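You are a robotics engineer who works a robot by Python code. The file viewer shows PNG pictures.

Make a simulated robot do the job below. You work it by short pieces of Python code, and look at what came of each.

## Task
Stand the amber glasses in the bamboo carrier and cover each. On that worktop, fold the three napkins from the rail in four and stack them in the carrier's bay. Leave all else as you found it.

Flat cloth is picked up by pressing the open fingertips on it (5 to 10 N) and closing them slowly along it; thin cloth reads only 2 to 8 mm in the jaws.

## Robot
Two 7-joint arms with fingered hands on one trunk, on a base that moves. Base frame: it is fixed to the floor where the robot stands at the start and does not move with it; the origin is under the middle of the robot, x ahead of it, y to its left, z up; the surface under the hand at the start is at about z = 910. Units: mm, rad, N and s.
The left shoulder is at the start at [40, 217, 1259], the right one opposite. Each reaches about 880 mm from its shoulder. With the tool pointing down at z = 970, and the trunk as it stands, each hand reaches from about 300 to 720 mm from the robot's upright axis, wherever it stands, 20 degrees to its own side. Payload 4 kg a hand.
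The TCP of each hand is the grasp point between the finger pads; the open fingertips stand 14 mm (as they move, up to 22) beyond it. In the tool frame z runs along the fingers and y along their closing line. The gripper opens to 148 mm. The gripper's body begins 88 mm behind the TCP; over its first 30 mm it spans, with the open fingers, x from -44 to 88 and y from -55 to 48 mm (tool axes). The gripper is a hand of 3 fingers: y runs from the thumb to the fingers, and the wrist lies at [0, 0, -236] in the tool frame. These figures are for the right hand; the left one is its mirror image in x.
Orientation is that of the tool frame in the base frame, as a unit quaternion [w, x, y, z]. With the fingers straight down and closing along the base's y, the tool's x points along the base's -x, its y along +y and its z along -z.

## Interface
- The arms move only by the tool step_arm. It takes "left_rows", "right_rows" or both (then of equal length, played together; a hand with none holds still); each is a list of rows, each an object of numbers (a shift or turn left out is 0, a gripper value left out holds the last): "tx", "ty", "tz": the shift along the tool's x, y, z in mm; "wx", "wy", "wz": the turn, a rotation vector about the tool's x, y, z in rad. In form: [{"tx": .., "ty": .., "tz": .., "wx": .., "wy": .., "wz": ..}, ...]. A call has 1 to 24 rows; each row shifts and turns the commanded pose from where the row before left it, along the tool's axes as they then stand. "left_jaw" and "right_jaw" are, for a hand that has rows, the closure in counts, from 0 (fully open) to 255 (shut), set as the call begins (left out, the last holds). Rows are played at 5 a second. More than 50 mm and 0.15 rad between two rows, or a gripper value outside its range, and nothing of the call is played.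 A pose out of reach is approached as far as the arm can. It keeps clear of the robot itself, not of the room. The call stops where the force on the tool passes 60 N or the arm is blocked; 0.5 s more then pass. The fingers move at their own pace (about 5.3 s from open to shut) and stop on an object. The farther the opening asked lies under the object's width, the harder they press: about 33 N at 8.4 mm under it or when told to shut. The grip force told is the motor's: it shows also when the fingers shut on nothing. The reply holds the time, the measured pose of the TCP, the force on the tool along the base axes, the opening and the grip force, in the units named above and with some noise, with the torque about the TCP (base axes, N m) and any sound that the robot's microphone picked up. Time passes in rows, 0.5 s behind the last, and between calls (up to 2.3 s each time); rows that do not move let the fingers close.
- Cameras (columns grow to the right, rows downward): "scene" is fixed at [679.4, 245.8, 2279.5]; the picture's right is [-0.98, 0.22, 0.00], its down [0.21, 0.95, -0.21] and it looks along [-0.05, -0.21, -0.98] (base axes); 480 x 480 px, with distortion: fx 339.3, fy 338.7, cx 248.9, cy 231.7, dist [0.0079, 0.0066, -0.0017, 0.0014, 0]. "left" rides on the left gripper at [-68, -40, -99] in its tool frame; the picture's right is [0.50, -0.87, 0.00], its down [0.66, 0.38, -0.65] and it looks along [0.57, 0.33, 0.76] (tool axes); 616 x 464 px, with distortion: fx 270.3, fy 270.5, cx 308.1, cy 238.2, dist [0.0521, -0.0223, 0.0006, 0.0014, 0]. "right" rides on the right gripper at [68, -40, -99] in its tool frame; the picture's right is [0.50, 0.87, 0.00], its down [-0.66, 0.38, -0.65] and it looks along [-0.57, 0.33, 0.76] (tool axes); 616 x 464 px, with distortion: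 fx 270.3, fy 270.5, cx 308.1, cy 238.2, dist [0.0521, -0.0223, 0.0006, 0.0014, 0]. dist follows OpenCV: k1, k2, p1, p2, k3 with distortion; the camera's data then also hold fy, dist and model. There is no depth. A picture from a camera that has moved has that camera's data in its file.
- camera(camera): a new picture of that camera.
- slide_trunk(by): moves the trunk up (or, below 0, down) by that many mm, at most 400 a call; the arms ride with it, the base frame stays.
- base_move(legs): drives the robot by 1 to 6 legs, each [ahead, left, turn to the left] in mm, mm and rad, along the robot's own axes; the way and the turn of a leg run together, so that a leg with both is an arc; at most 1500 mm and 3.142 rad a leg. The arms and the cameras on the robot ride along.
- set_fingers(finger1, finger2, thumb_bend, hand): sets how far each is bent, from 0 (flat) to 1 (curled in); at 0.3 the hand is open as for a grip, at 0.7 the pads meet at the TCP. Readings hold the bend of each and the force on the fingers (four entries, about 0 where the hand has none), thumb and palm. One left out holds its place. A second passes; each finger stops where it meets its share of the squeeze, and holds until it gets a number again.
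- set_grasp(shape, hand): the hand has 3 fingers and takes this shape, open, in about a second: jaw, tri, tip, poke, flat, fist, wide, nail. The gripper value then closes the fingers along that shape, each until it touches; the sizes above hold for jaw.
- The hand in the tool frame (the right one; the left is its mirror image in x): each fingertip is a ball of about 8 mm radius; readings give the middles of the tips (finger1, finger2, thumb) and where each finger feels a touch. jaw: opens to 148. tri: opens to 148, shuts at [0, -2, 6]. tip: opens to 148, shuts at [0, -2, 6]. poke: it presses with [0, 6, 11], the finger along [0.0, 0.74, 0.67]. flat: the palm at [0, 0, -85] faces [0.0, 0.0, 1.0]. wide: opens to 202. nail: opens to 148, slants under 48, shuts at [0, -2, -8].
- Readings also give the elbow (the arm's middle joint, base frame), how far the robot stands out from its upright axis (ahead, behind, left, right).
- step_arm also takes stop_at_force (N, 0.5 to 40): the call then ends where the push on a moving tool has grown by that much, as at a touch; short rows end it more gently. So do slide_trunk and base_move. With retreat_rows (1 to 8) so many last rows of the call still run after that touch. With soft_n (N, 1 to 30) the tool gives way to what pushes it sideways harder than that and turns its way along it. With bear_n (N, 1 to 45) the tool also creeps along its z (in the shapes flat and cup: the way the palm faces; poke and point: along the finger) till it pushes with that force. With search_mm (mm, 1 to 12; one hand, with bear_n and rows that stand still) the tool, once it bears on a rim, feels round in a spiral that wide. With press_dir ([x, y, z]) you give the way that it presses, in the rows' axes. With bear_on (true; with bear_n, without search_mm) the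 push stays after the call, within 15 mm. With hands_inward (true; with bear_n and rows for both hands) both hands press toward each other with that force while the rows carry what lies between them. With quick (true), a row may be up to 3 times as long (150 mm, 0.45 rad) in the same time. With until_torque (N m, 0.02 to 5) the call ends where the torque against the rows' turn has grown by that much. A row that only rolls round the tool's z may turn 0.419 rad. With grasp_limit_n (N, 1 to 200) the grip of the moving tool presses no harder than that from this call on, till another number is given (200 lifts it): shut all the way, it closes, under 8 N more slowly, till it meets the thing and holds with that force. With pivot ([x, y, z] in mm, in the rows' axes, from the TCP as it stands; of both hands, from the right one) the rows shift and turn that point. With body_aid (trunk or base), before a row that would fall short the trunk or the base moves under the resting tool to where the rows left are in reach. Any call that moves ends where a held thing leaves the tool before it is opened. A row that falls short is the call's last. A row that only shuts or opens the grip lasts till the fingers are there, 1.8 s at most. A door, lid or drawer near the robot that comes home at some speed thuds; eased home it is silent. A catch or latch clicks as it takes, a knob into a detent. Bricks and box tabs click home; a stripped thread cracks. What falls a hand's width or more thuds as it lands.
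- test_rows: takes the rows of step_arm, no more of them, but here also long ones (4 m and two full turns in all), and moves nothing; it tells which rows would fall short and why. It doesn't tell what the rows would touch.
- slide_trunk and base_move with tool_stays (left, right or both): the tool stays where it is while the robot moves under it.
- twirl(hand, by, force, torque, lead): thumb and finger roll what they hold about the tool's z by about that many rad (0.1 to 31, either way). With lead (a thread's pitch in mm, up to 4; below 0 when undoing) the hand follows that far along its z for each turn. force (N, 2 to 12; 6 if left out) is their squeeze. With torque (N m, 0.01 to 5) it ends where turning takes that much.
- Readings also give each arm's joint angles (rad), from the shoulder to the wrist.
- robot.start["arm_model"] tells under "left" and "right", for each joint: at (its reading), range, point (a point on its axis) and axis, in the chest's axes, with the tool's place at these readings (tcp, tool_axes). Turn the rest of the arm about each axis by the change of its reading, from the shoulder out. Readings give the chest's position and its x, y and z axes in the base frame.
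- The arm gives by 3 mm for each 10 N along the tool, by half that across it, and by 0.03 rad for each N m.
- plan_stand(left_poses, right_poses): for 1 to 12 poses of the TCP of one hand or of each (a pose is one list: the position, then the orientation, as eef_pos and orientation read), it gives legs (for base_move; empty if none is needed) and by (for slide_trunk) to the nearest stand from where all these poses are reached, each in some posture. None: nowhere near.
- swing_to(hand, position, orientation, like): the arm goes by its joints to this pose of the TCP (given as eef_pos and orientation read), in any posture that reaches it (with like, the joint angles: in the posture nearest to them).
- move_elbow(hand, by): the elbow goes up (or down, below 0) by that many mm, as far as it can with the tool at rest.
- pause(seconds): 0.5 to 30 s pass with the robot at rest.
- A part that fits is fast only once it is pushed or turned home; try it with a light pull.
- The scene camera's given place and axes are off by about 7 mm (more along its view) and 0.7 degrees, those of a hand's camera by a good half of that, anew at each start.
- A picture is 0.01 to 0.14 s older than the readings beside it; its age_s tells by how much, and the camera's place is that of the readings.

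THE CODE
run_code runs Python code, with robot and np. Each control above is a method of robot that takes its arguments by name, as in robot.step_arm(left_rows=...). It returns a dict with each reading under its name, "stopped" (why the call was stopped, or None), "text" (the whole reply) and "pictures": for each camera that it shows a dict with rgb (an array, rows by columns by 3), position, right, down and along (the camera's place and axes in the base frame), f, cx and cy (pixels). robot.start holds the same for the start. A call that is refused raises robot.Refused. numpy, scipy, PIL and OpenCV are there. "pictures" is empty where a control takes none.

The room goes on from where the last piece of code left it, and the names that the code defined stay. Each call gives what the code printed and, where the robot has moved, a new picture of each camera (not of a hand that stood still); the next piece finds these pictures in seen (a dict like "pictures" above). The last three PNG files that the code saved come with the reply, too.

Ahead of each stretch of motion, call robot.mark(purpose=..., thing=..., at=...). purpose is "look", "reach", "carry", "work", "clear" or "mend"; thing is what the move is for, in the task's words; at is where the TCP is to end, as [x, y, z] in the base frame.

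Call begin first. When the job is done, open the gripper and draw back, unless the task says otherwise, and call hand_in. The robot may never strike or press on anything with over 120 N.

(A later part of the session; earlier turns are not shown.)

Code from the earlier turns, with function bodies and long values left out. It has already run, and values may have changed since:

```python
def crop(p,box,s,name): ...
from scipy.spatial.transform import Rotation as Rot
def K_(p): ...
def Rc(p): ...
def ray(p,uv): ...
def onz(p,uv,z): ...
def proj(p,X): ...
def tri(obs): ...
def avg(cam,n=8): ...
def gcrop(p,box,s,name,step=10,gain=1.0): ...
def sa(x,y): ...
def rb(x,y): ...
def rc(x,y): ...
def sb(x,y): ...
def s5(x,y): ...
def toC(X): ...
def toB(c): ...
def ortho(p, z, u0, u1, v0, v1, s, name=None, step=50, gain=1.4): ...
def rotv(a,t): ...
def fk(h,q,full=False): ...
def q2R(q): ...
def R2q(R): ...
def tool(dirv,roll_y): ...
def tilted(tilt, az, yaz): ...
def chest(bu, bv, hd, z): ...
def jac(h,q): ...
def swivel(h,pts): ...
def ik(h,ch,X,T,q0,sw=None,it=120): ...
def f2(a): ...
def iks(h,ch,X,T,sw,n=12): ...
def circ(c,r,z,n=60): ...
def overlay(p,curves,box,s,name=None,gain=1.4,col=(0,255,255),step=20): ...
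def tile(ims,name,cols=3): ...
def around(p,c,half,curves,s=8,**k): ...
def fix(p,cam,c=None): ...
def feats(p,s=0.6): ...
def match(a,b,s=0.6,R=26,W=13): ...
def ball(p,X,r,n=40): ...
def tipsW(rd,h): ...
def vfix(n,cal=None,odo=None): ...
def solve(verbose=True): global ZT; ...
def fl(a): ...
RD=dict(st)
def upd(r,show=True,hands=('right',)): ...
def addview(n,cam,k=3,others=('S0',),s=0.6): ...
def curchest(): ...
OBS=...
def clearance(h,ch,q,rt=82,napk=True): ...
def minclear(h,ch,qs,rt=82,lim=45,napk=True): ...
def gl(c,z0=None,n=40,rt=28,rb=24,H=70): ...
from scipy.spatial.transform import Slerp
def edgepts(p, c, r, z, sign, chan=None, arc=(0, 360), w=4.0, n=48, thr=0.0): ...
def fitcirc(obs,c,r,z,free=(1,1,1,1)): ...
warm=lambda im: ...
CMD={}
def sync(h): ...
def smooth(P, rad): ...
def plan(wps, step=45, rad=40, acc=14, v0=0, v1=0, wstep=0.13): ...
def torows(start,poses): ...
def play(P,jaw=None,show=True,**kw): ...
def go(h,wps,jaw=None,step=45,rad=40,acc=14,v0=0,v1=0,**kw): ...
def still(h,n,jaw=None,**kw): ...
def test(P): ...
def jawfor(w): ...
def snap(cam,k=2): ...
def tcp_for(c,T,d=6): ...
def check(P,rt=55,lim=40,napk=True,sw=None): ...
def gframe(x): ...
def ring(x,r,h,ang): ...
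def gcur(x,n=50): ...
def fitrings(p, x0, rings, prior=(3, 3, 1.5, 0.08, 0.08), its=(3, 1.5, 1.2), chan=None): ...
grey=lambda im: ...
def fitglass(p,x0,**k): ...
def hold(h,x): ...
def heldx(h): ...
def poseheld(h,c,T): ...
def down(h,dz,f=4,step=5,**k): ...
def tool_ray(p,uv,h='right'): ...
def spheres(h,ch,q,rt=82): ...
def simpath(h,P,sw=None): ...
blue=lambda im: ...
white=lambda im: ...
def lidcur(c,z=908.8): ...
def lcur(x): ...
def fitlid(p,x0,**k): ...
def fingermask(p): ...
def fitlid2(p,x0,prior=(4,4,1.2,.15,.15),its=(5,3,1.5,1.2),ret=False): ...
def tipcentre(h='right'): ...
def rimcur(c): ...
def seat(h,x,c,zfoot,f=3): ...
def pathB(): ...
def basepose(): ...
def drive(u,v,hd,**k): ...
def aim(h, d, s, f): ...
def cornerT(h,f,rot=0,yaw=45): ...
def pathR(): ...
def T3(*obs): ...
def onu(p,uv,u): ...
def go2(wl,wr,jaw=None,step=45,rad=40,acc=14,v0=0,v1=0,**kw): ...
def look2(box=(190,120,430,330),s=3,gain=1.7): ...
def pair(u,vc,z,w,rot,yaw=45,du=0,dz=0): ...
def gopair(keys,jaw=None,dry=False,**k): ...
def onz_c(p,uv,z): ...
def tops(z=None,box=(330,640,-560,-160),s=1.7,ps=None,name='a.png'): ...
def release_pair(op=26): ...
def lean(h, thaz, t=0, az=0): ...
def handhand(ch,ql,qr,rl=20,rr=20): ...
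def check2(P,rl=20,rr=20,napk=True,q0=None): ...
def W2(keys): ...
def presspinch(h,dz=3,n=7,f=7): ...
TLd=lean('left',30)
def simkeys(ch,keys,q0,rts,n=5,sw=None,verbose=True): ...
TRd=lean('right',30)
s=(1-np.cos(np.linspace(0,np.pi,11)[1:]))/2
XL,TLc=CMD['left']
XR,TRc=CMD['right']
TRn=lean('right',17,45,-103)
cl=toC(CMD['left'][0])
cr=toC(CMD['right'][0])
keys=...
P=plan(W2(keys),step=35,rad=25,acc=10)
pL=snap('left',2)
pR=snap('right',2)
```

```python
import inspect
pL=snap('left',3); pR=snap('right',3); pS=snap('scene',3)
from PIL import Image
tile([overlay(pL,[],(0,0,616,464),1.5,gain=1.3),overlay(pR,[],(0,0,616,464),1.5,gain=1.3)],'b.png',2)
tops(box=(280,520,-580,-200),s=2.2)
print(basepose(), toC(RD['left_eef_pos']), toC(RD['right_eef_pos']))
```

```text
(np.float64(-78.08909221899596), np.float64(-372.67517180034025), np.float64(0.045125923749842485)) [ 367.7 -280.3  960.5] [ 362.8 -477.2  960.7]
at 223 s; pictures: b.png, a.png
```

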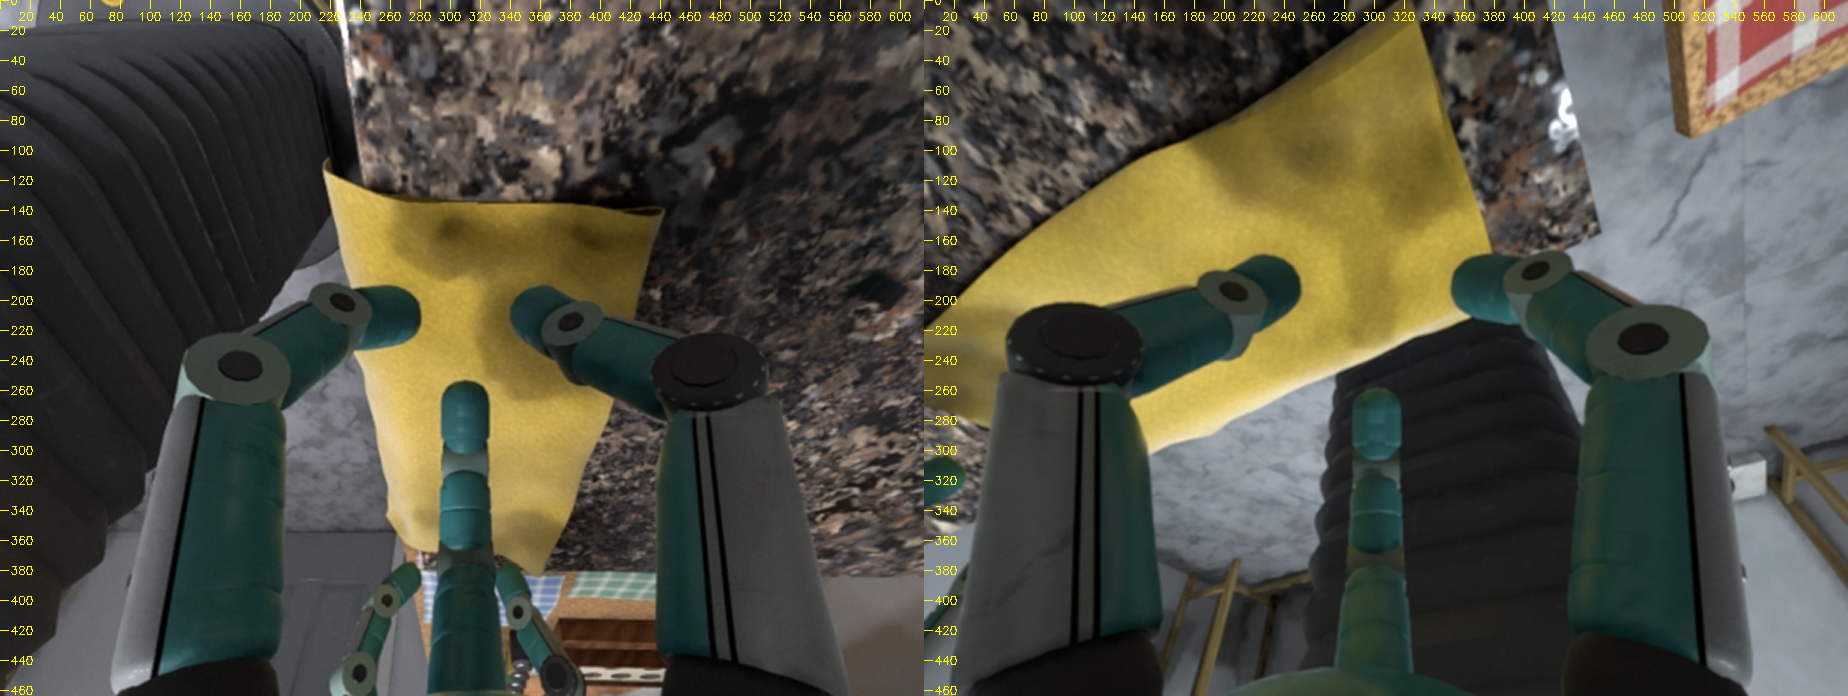

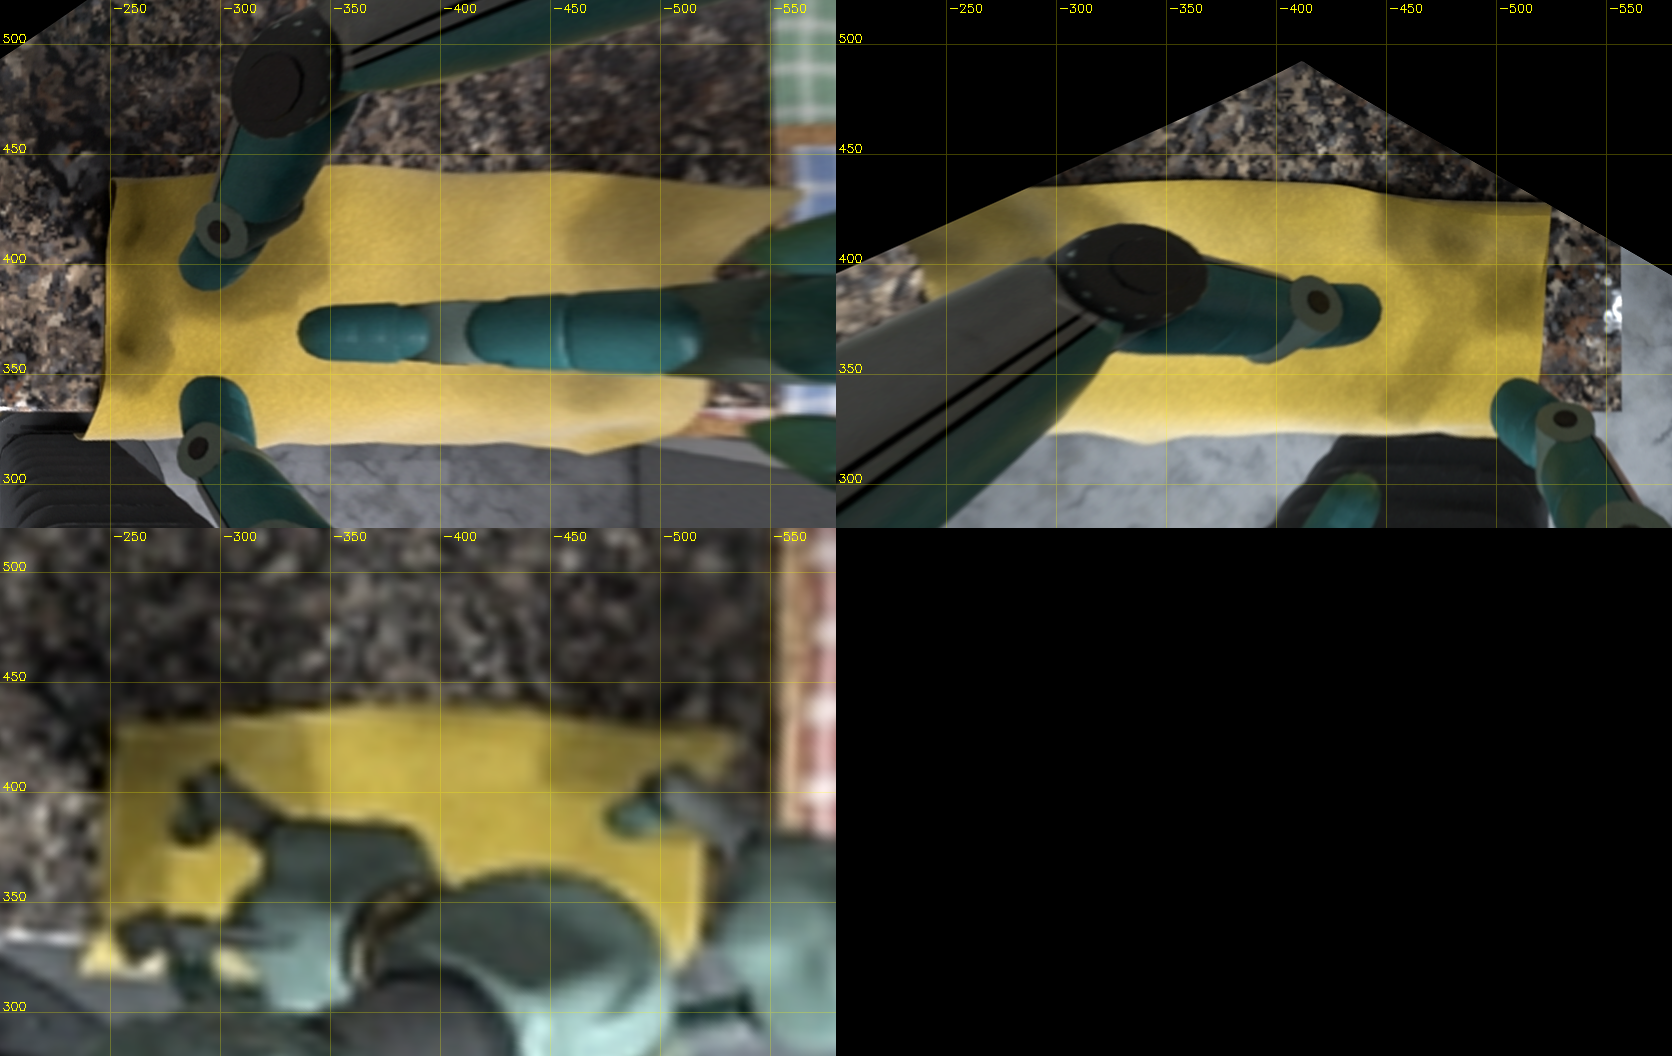

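```python
a=overlay(pL,[],(195,85,295,185),7,gain=1.5,step=10)
b=overlay(pL,[],(370,110,470,180),7,gain=1.5,step=10)
c=overlay(pL,[],(235,310,385,410),6,gain=1.4,step=10)
d=overlay(pR,[],(260,0,400,110),6,gain=1.4,step=10)
tile([a,b,c,d],'a.png',2)
print(toC(pL['position']),toC(pR['position']))
print(OBS)
```

```text
[ 368.8 -195.7 1057.1] [ 431.  -520.  1057.2]
{'soap': (696, -72, 33, 1035), 'pump': (696, -72, 16, 1078), 'nozzle': (672, -100, 12, 1078), 'jug': (557, 50, 40, 1005), 'jugh': (575, 100, 15, 1000), 'teapot': (540, 467, 72, 1050), 'teah': (572, 370, 30, 1030), 'sponge': (619, -202, 55, 938), 'w3': (839.2, 175.9, 31, 1007), 'w1': (839.3, 93.7, 31, 1007), 'w2': (753.7, 93.5, 31, 1007), 'w4': (753.5, 175.8, 31, 1007)}
at 223 s; pictures: a.png
```

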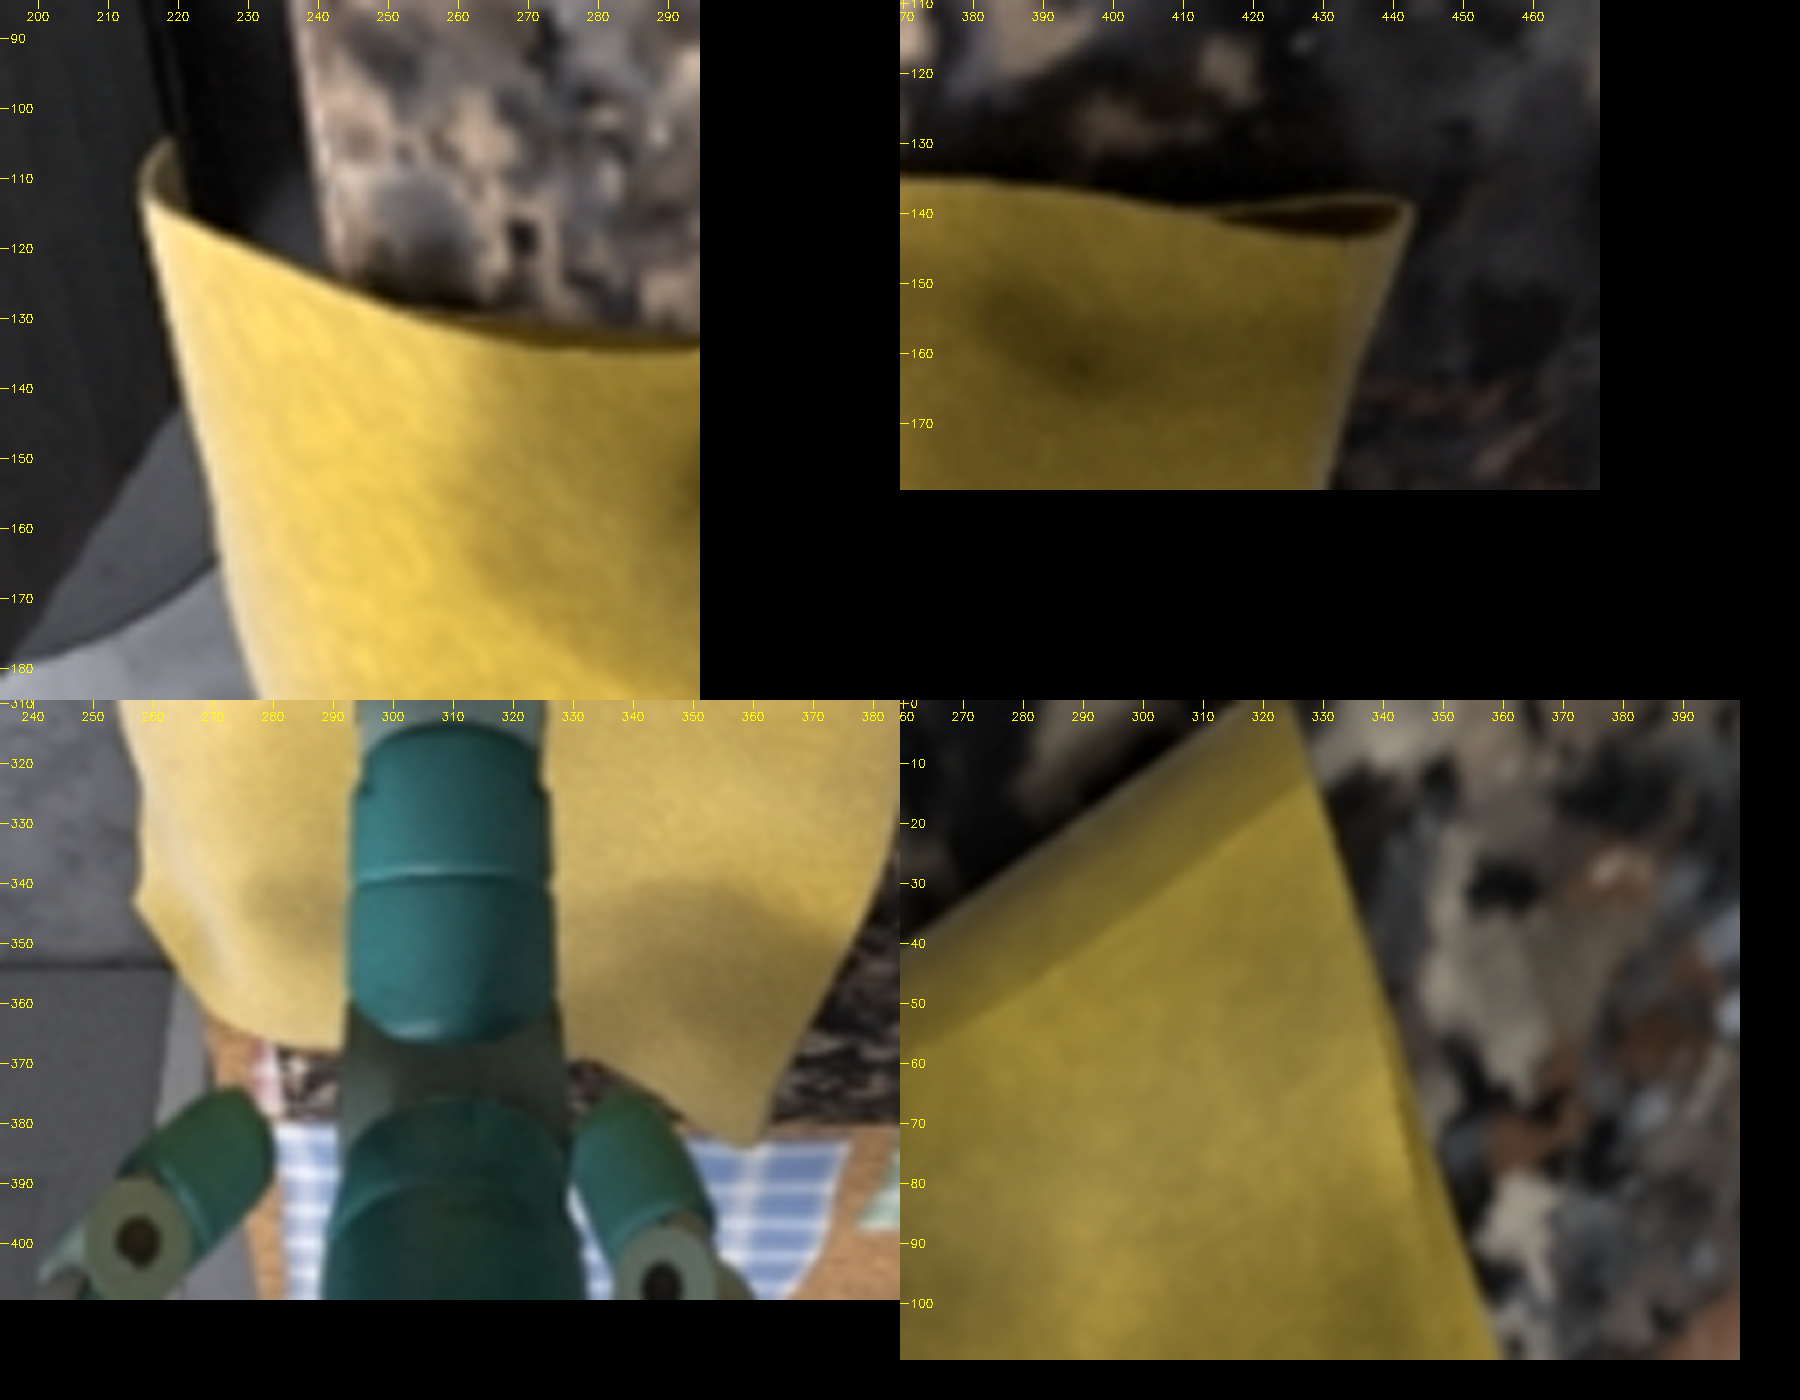

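```python
def onv(p,uv,v):
    o=toC(p['position']); d=toC(ray(p,uv)); return o+d*(v-o[1])/d[1]
for uv in [(218,104),(214,112),(230,121),(250,129),(280,134),(370,134),(415,140),(432,143),(443,139),(432,137)]:
    print(uv, onv(pL,uv,-248))
T3((pL,(359,384)),(pR,(326,3)))
T3((pL,(356,384)),(pR,(329,14)))
for uv in [(359,384),(345,378),(330,369),(290,367),(275,364),(268,358),(257,343)]:
    print(uv,onv(pL,uv,-520))
for uv in [(326,3),(329,14),(345,70),(358,110),(378,165)]:
    print(uv,toC(onz(pR,uv,925)),toC(onz(pR,uv,912)))
gcrop(pS,(330,20,460,140),7,'a.png',10,1.3)
print(proj(pS,toB([425,-520,925])),proj(pS,toB([320,-520,900])))
```

```text
(218, 104) [ 304.4 -248.   853.5]
(214, 112) [ 306.6 -248.   871.8]
(230, 121) [ 320.7 -248.   889. ]
(250, 129) [ 334.8 -248.   902.3]
(280, 134) [ 352.2 -248.   909.6]
(370, 134) [ 400.4 -248.   909.5]
(415, 140) [ 421.6 -248.   918.3]
(432, 143) [ 428.8 -248.   922.4]
(443, 139) [ 435.9 -248.   917.2]
(432, 137) [ 431.4 -248.   914.4]
[ 425.5 -524.8  926.1] [0.1 0.1]
[ 422.2 -524.4  926.3] [0.3 0.3]
(359, 384) [ 424.6 -520.   928. ]
(345, 378) [ 409.5 -520.   921.9]
(330, 369) [ 392.9 -520.   912.2]
(290, 367) [ 345.9 -520.   910.5]
(275, 364) [ 327.9 -520.   907.2]
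(268, 358) [ 318.7 -520.   900.1]
(257, 343) [ 302.4 -520.   881.3]
(326, 3) [ 425.6 -524.8  925. ] [ 425.1 -525.3  912. ]
(329, 14) [ 422.4 -524.4  925. ] [ 421.5 -524.9  912. ]
(345, 70) [ 403.3 -522.3  925. ] [ 400.5 -522.6  912. ]
(358, 110) [ 386.1 -521.1  925. ] [ 381.7 -521.2  912. ]
(378, 165) [ 355.9 -519.8  925. ] [ 348.6 -519.8  912. ]
[283.8 100.9] [306.3 103.2]
at 223 s; pictures: a.png
```

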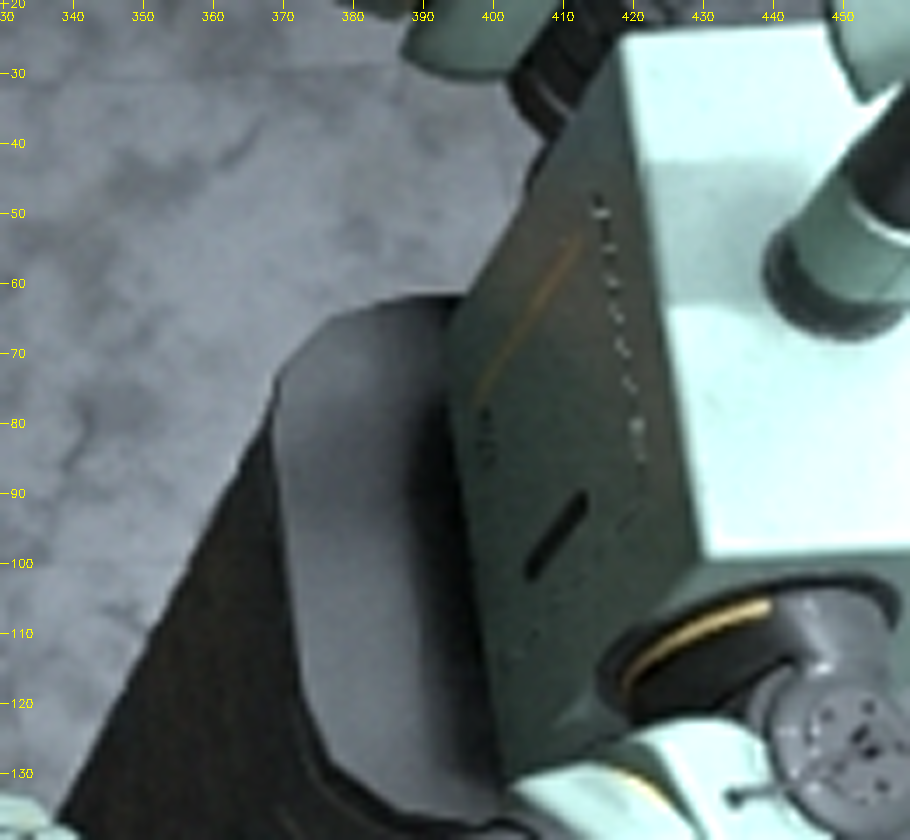

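```python
TLd=lean('left',30); TRn=lean('right',17,45,-103)
cL=toC(CMD['left'][0]); cR=toC(CMD['right'][0])
wl=[(np.array([385,-380,968.]),TLd),(np.array([412,-514,952.]),TLd)]
wr=[(np.array([335,-560,965.]),Slerp([0,1],Rot.from_matrix([CMD['right'][1],TRn]))(0.55).as_matrix()),(np.array([308,-605,935.]),TRn)]
P=plan({'left':[(toB(c),T) for c,T in wl],'right':[(toB(c),T) for c,T in wr]})
print(len(P['left'])); q=check2(P,28,34,napk=False); print(test(P))
def tipsat(h,c,T,op):
    r=8+74*op/148
    sx=1 if h=='right' else -1
    t=np.array([[sx*r*.866,r*.5,6],[-sx*r*.866,r*.5,6],[0,-r,6]])
    return np.array([np.array(c)+toC(T@x) for x in t])
print(tipsat('left',toC(RD['left_eef_pos']),CMD['left'][1],34)); print(toC(tipsW(RD,'left')))
print(tipsat('right',toC(RD['right_eef_pos']),CMD['right'][1],53)); print(toC(tipsW(RD,'right')))
print(tipsat('right',wr[-1][0],TRn,52))
```

```text
10
left ik 0.2 [1.68 -0.24 -2.02 1.14 -1.66 1.41 1.42] max|q7| 1.62 min q6 1.25 {}
right ik 0.1 [1.26 1.31 -1.76 2.07 -1.38 0.67 -0.11] max|q7| 0.51 min q6 0.67 {}
hands (53, 'fing', 'fing', 8)
every row is in reach
left fingertips at the last pose, as now bent (base frame): [[298.0, -561.0, 947.0], [313.0, -602.0, 946.0], [341.0, -569.0, 946.0]]
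right fingertips at the last pose, as now bent (base frame): [[192.0, -668.0, 906.0], [178.0, -624.0, 944.0], [233.0, -646.0, 943.0]]
[[ 346.  -267.8  954.6]
 [ 367.6 -305.3  954.5]
 [ 389.3 -267.8  954.3]]
[[ 345.7 -267.4  955.5]
 [ 367.5 -304.   954.9]
 [ 389.1 -267.1  953.7]]
[[ 362.7 -511.7  954.6]
 [ 332.8 -460.   954.9]
 [ 392.6 -460.   954.6]]
[[ 363.1 -511.6  954.3]
 [ 333.2 -460.3  956.1]
 [ 392.4 -460.3  954.6]]
[[ 303.5 -624.3  906.7]
 [ 283.  -582.5  942.8]
 [ 340.3 -595.8  942.8]]
at 223 s; pictures: scene
```

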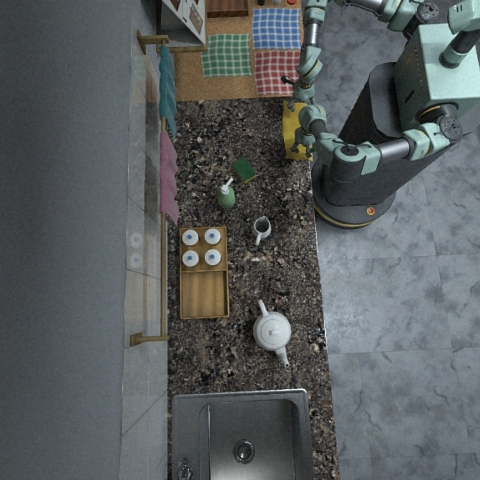

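```python
for z in (900,850,800,750,700): print(z,toC(onz(pR,(510,90),z)),toC(onz(pS,(301,60),z)))
robot.mark(purpose='reach',thing='yellow napkin',at=[float(x) for x in toB(wl[-1][0])])
zs=[z for z in range(600,910,5)]
zc=min(zs,key=lambda z:abs(toC(onz(pR,(510,90),z))[0]-toC(onz(pS,(301,60),z))[0])); print('side table z',zc)
if zc<860:
    r=play(P,jaw={'left':jawfor(42),'right':jawfor(52)})
    pL=snap('left',3); pR=snap('right',3)
    tile([overlay(pL,[],(0,0,616,464),1.5,gain=1.3),overlay(pR,[],(0,0,616,464),1.5,gain=1.3)],'b.png',2)
```

```text
900 [ 347.2 -592.1  900. ] [ 327.6 -744.2  900. ]
850 [ 320.6 -615.   850. ] [ 316.9 -784.1  850. ]
800 [ 293.9 -637.9  800. ] [ 306.3 -824.   800. ]
750 [ 267.3 -660.8  750. ] [ 295.6 -864.   750. ]
700 [ 240.6 -683.7  700. ] [ 285.  -903.9  700. ]
side table z 840
L C [ 411.7 -514.8  951.7] F [ 0.3 -0.2 -0.3] w 41.6 g 0.0 [0.0, 0.0, 0.0, 0.1, 0.0, 0.0] q [1.68 -0.23 -2.01 1.16 -1.68 1.41 1.43] el [ 312. -266. 1284.]
R C [ 308.1 -606.4  934.8] F [ 1.  -0.9 -0.1] w 53.2 g 0.1 [0.1, 0.0, 0.1, 0.0, 0.0, 0.1] q [1.24 1.32 -1.74 2.09 -1.42 0.67 -0.07] el [  74. -936. 1215.]
  t 225.6 stopped: None []
  rows 10 off [-0.3 -0.8 -0.3] 0.005
  rows 10 off [ 0.1 -1.4 -0.2] 0.004
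at 226 s; pictures: scene, right, left, b.png
```

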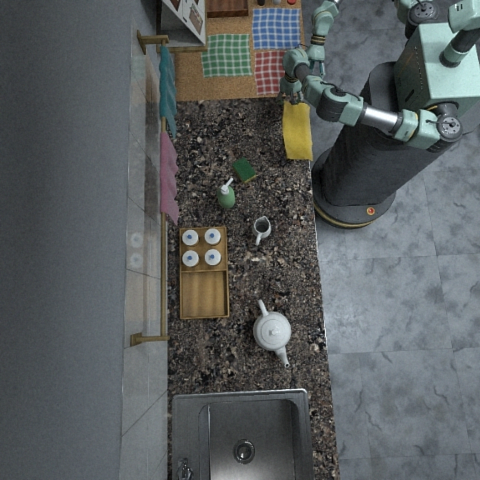

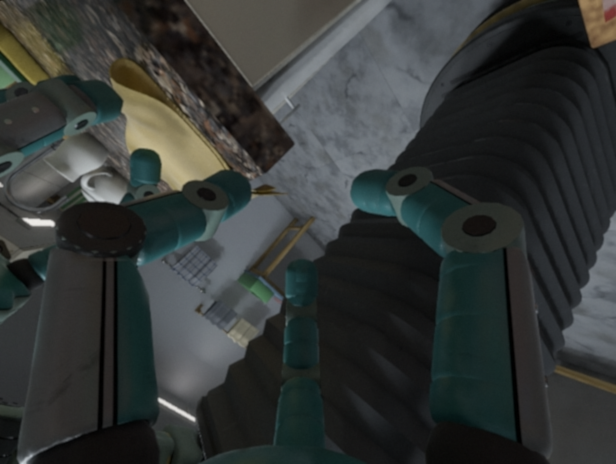

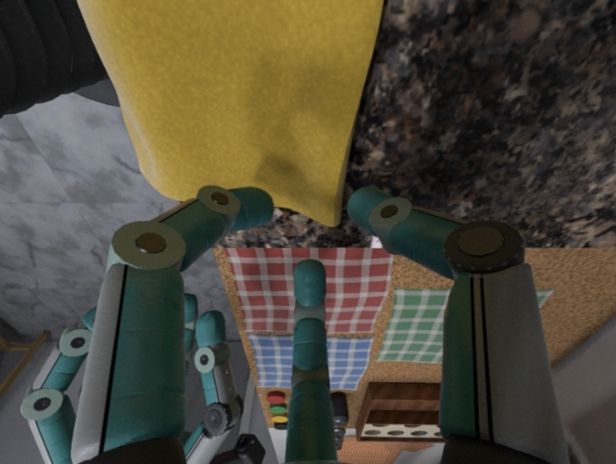

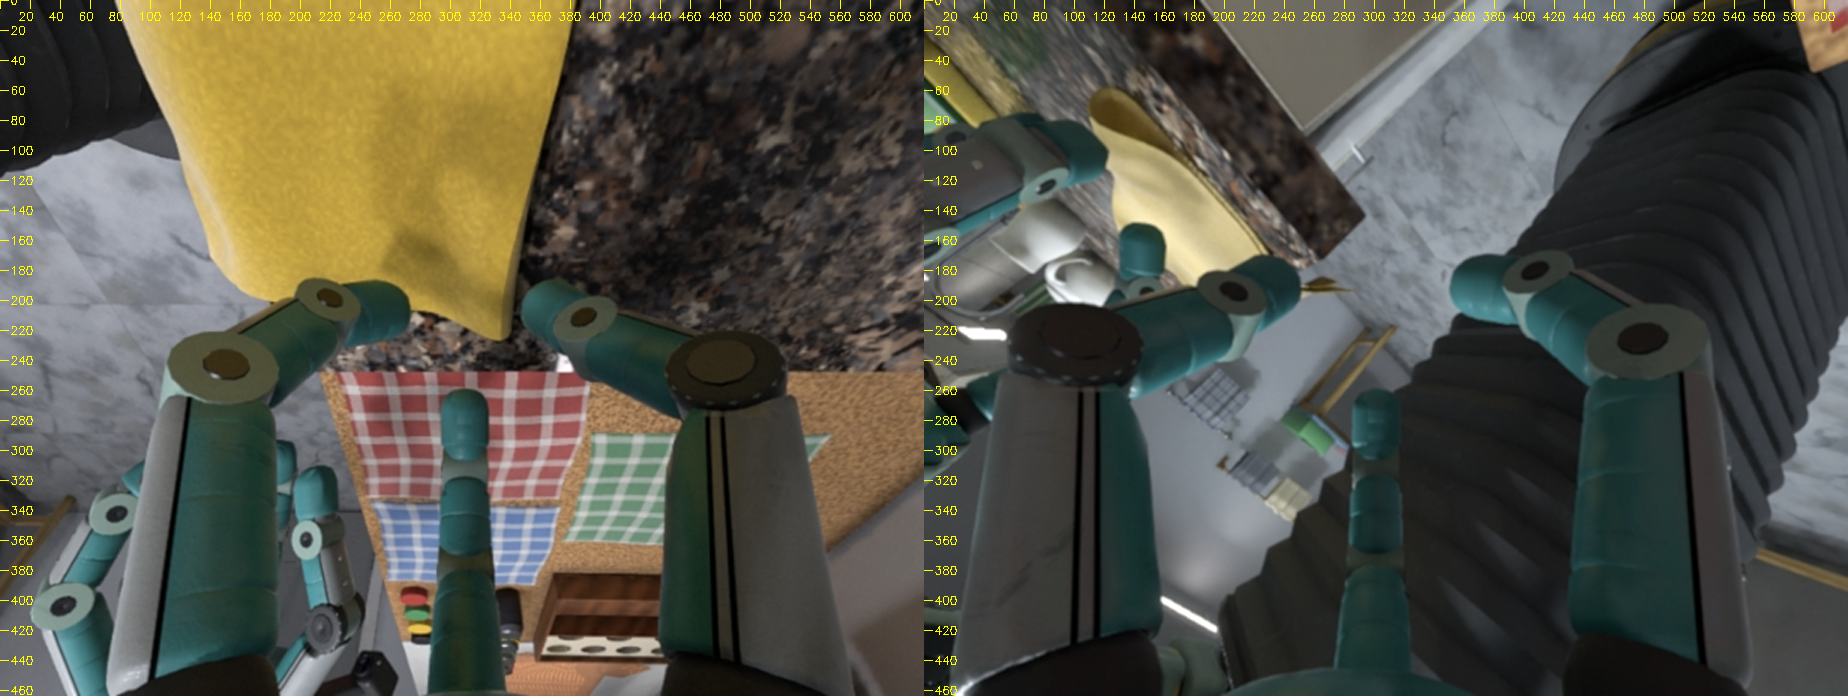

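```python
a=overlay(pR,[],(90,40,310,220),6,gain=1.6,step=10)
b=overlay(pL,[],(110,110,380,260),4.5,gain=1.3,step=10)
tile([a,b],'a.png',1)
print(toC(pR['position']),toC(pL['position']))
for uv in [(120,58),(109,66),(113,85),(128,90),(160,107),(140,70),(190,130),(215,152),(232,168),(255,187),(268,185),(280,190),(286,194)]:
    print(uv,onv(pR,uv,-521))
print(onv(pR,(294,143),-556),onv(pR,(262,174),-556))
```

```text
[ 351.6 -718.1  973.7] [ 412.1 -430.7 1048.5]
(120, 58) [ 429.2 -521.   914.9]
(109, 66) [ 428.8 -521.   922.9]
(113, 85) [ 420.7 -521.   929.1]
(128, 90) [ 414.9 -521.   924.8]
(160, 107) [ 399.1 -521.   917.9]
(140, 70) [ 419.5 -521.   911. ]
(190, 130) [ 379.6 -521.   914. ]
(215, 152) [ 360.3 -521.   911.8]
(232, 168) [ 345.5 -521.   910.7]
(255, 187) [ 325.  -521.   907.7]
(268, 185) [ 319.3 -521.   898.9]
(280, 190) [ 310.  -521.   894.1]
(286, 194) [ 304.4 -521.   892.5]
[ 331.9 -556.   879. ] [ 332.3 -556.   910.3]
at 226 s; pictures: none, as the robot has not moved
```

```python
import os; print(os.getcwd(), a.shape,b.shape)
Image.fromarray(a).save('c.png'); Image.fromarray(b).save('d.png')
```

```text
/workdir/runs/start0 (1080, 1320, 3) (675, 1215, 3)
at 226 s; pictures: c.png, d.png
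```

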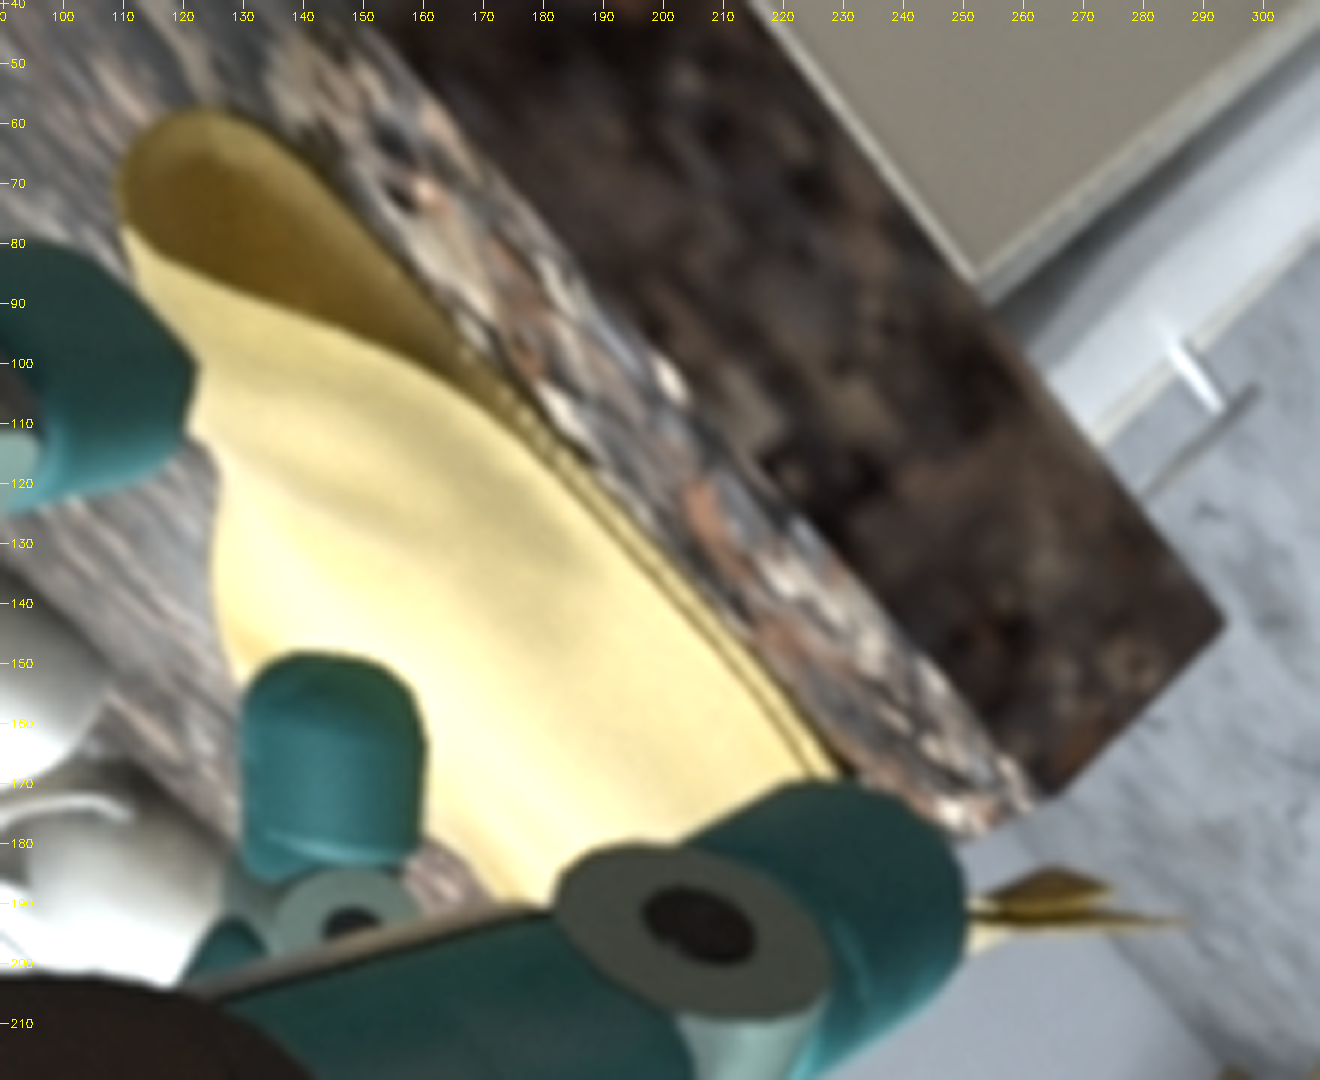

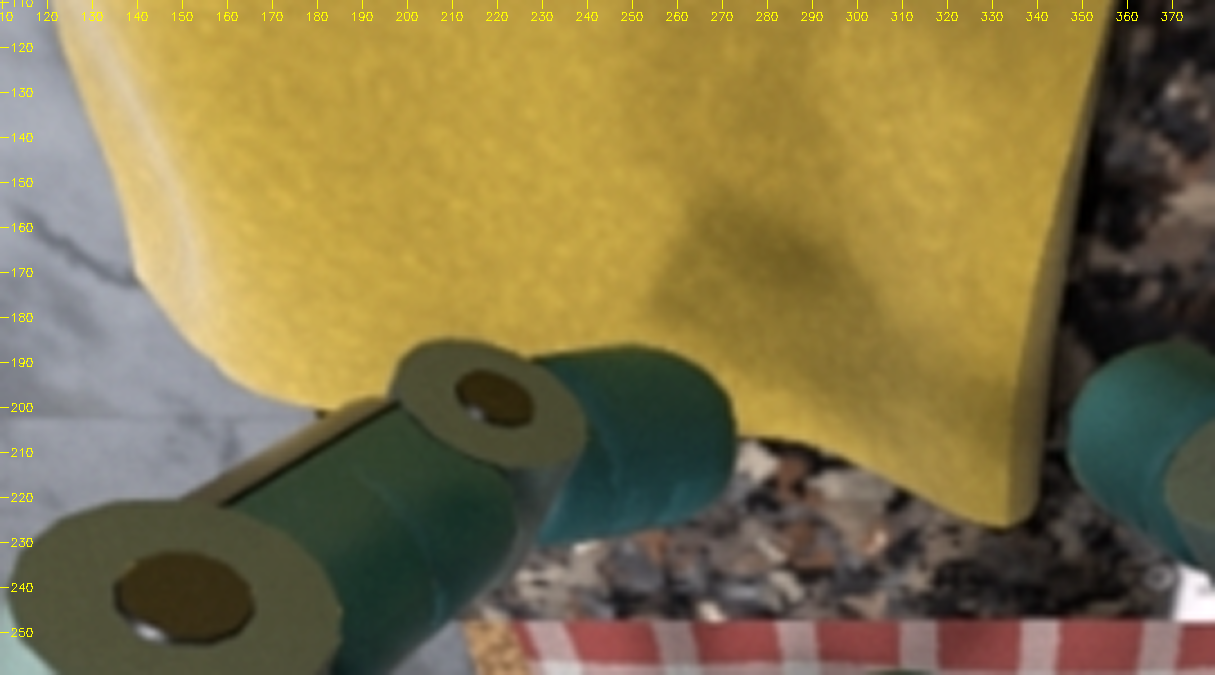

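```python
T3((pL,(140,171)),(pR,(287,194)))
T3((pL,(334,227)),(pR,(111,79)))
robot.mark(purpose='reach',thing='yellow napkin',at=[float(x) for x in toB([411,-513,926.5])])
r=go('left',[([415,-522,940],TLd),([415,-522,926.5],TLd)],rad=8)
X0=np.array([415,-522,926.5]); X1=np.array([411,-513,926.5])
r=play({'left':[(toB(X0+(X1-X0)*min(1,k/6)),TLd) for k in range(1,9)]},jaw=255,grasp_limit_n=15)
print(toC(tipsW(RD,'left')))
pL=snap('left',2); pR=snap('right',2)
Image.fromarray(overlay(pR,[],(60,20,320,220),4.5,gain=1.5,step=10)).save('c.png'); Image.fromarray(overlay(pL,[],(100,100,420,300),3.5,gain=1.3)).save('d.png')
```

```text
[ 302.4 -511.7  887.5] [1. 1.]
[ 424.3 -523.4  928.4] [1.7 1.7]
L C [ 415.  -523.1  926.7] F [ 0.4 -0.6  0. ] w 41.6 g 0.1 [0.1, 0.0, 0.0, 0.0, 0.1, 0.0] q [1.62 -0.26 -2.03 1.08 -1.69 1.40 1.41] el [ 310. -279. 1263.]
  t 226.6 stopped: None []
  rows 3 off [ 0.  -1.1  0.2] 0.003
L C [ 411.4 -514.2  926.6] F [ 0.4 -0.2  0.8] w 0.0 g 14.7 [0.1, 0.0, 0.0, 0.0, 0.1, 0.0] q [1.63 -0.23 -2.03 1.14 -1.70 1.38 1.44] el [ 313. -269. 1267.]
  t 228.7 stopped: None []
  rows 8 off [ 0.4 -1.2  0.1] 0.003
[[ 401.9 -508.9  921.7]
 [ 409.7 -521.8  920.7]
 [ 415.6 -511.8  920. ]]
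at 229 s; pictures: scene, left, c.png, d.png
```

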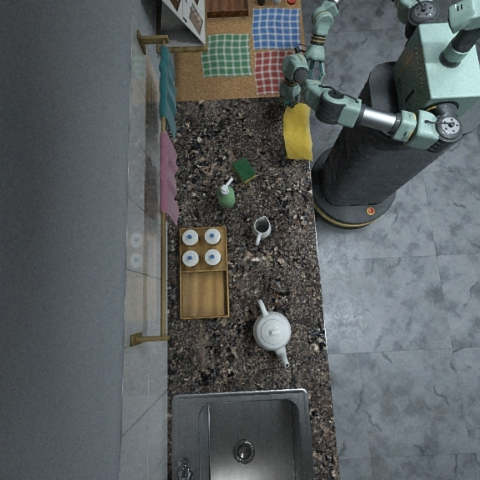

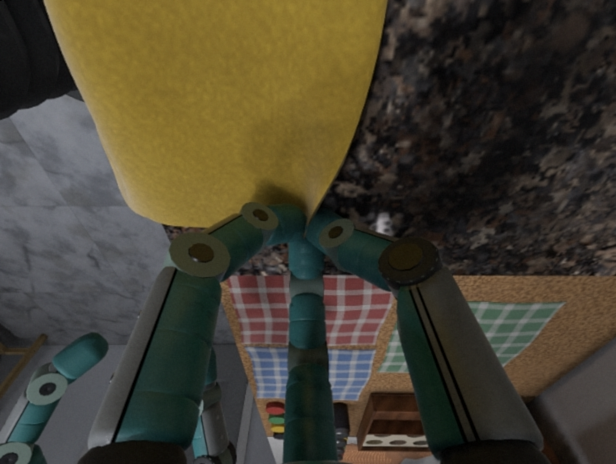

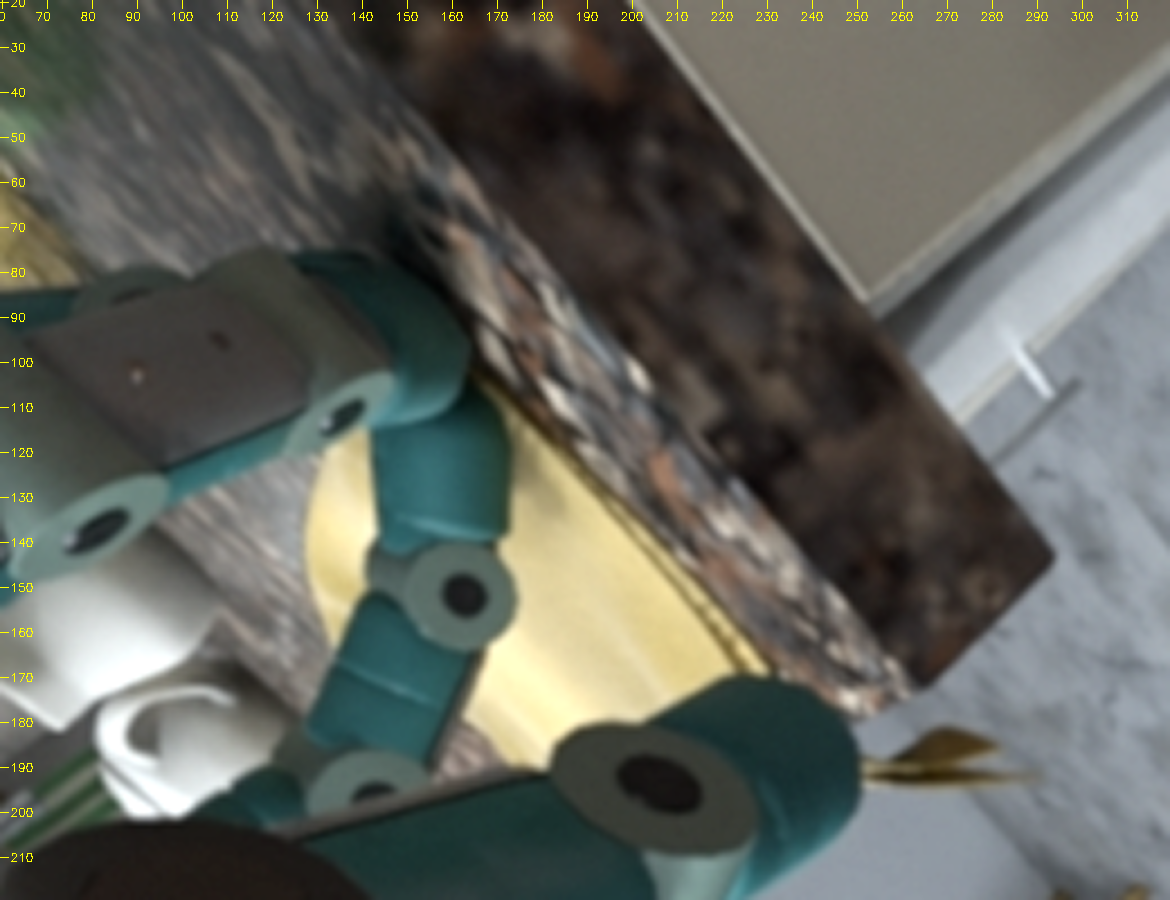

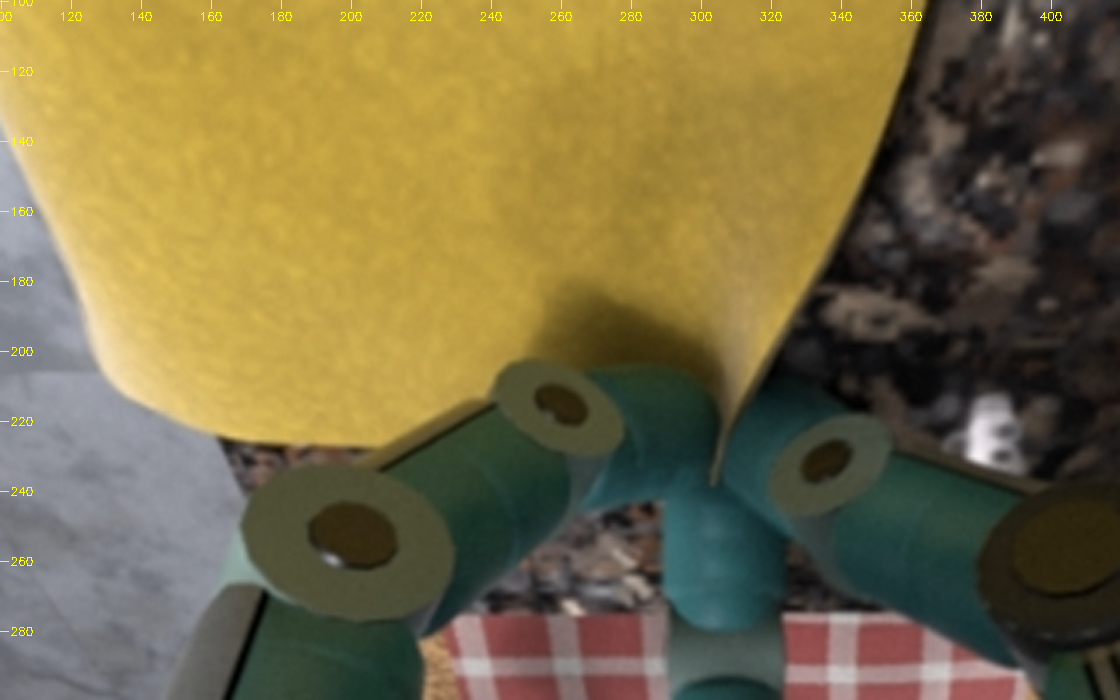

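```python
print(toC(onz(pL,(132,208),890)),onv(pR,(290,192),-512),onv(pR,(281,186),-514))
ch=curchest(); q0={h:RD[h+'_joint angles'] for h in('left','right')}
for tl,az in [(22,40),(30,40),(30,25),(36,30)]:
    print(tl,az)
    keys=[([411,-511,925],lean('left',30,tl,az),[310,-560,915],TRn),([411,-511,925],lean('left',30,tl,az),[321,-488,910],TRn),([411,-511,925],lean('left',30,tl,az),[320,-501,921],TRn)]
    simkeys(ch,keys,q0,[(8,37),(8,37),(8,8)])
```

```text
[ 308.  -520.4  890. ] [ 300.9 -512.   885.1] [ 310.1 -514.   888.5]
22 40
 L [1.50 -0.13 -1.89 0.92 -1.46 1.47 1.03] 0  R [1.23 1.21 -1.78 2.11 -1.58 0.58 0.16] 0 (56, 'fing', 'fing')
 L [1.50 -0.13 -1.89 0.92 -1.46 1.47 1.03] 0  R [1.23 1.02 -1.79 2.14 -1.95 0.56 0.62] 0 (18, 'fing', 'fing')
 L [1.50 -0.13 -1.89 0.92 -1.46 1.47 1.03] 0  R [1.26 1.06 -1.79 2.15 -1.87 0.57 0.55] 0 (30, 'fing', 'fing')
30 40
 L [1.45 -0.13 -1.85 0.79 -1.38 1.55 0.85] 0  R [1.23 1.21 -1.78 2.11 -1.58 0.58 0.16] 0 (58, 'fing', 'fing')
 L [1.45 -0.13 -1.85 0.79 -1.38 1.55 0.85] 0  R [1.23 1.02 -1.79 2.14 -1.95 0.56 0.62] 0 (21, 'fing', 'fing')
 L [1.45 -0.13 -1.85 0.79 -1.38 1.55 0.85] 0  R [1.26 1.06 -1.79 2.15 -1.87 0.57 0.55] 0 (34, 'fing', 'fing')
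30 25
 L [1.42 -0.35 -2.00 0.33 -1.40 1.90 0.53] 0  R [1.23 1.21 -1.78 2.11 -1.58 0.58 0.16] 0 (58, 'fing', 'fing')
 L [1.42 -0.35 -2.00 0.33 -1.40 1.90 0.53] 0  R [1.23 1.02 -1.79 2.14 -1.95 0.56 0.62] 0 (21, 'fing', 'fing')
 L [1.42 -0.35 -2.00 0.33 -1.40 1.90 0.53] 0  R [1.26 1.06 -1.79 2.15 -1.87 0.57 0.55] 0 (34, 'fing', 'fing')
36 30
 L [1.39 -0.34 -2.04 0.27 -1.28 1.93 0.43] 4  R [1.23 1.21 -1.78 2.11 -1.58 0.58 0.16] 0 (56, 'fing', 'fing')
 L [1.41 -0.36 -2.25 0.26 -1.05 1.91 0.41] 4  R [1.23 1.02 -1.79 2.14 -1.95 0.56 0.62] 0 (20, 'fing', 'fing')
 L [1.42 -0.36 -2.30 0.26 -1.00 1.91 0.40] 4  R [1.26 1.06 -1.79 2.15 -1.87 0.57 0.55] 0 (34, 'fing', 'fing')
at 229 s; pictures: none, as the robot has not moved
```

```python
TLl=lean('left',30,22,40)
keys=[([411,-512,924],lean('left',30,14,40),[320,-550,918],TRn),([411,-511,924.5],TLl,[322.5,-515,912],TRn),([411,-511,924.5],TLl,[322.5,-485,909],TRn)]
P=plan(W2(keys),step=35,rad=15,acc=10)
print(len(P['left'])); check2(P,8,39,napk=False)
robot.mark(purpose='reach',thing='yellow napkin',at=[float(x) for x in toB(tcp_for([317,-503,921],TRn))])
r=play(P,jaw={'right':jawfor(62)})
print(toC(tipsW(RD,'right')))
pL=snap('left',2); pR=snap('right',2)
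Image.fromarray(overlay(pR,[],(160,80,460,320),3.5,gain=1.5)).save('c.png'); Image.fromarray(overlay(pL,[],(0,60,420,360),2.5,gain=1.3)).save('d.png')
```

```text
8
left ik 0.1 [1.50 -0.13 -1.88 0.92 -1.47 1.47 1.03] max|q7| 1.41 min q6 1.38 {}
right ik 0.1 [1.23 1.01 -1.79 2.13 -1.96 0.56 0.64] max|q7| 0.64 min q6 0.55 {}
hands (14, 'fing', 'fing', 7)
L C [ 413.4 -510.2  929.9] F [ 0.8 -0.4  0.3] w 0.0 g 15.1 [0.0, 0.0, 0.1, 0.0, 0.0, 0.0] q [1.50 -0.12 -1.88 0.95 -1.47 1.46 1.05] el [ 322. -231. 1226.]
R C [ 321.8 -490.4  913.2] F [ 0.3 -1.  -0.6] w 62.3 g 0.1 [0.0, 0.1, 0.0, 0.0, 0.0, 0.0] q [1.23 1.02 -1.79 2.15 -1.99 0.56 0.66] el [ 165. -886. 1180.]
  t 231.2 stopped: None []
  rows 8 off [ 0.7 -0.7 -0.2] 0.002
  rows 8 off [ 0.3 -1.2 -0. ] 0.005
[[ 317.  -513.2  881.7]
 [ 293.4 -466.   924.2]
 [ 358.2 -480.5  923. ]]
at 231 s; pictures: scene, right, left, c.png, d.png
```

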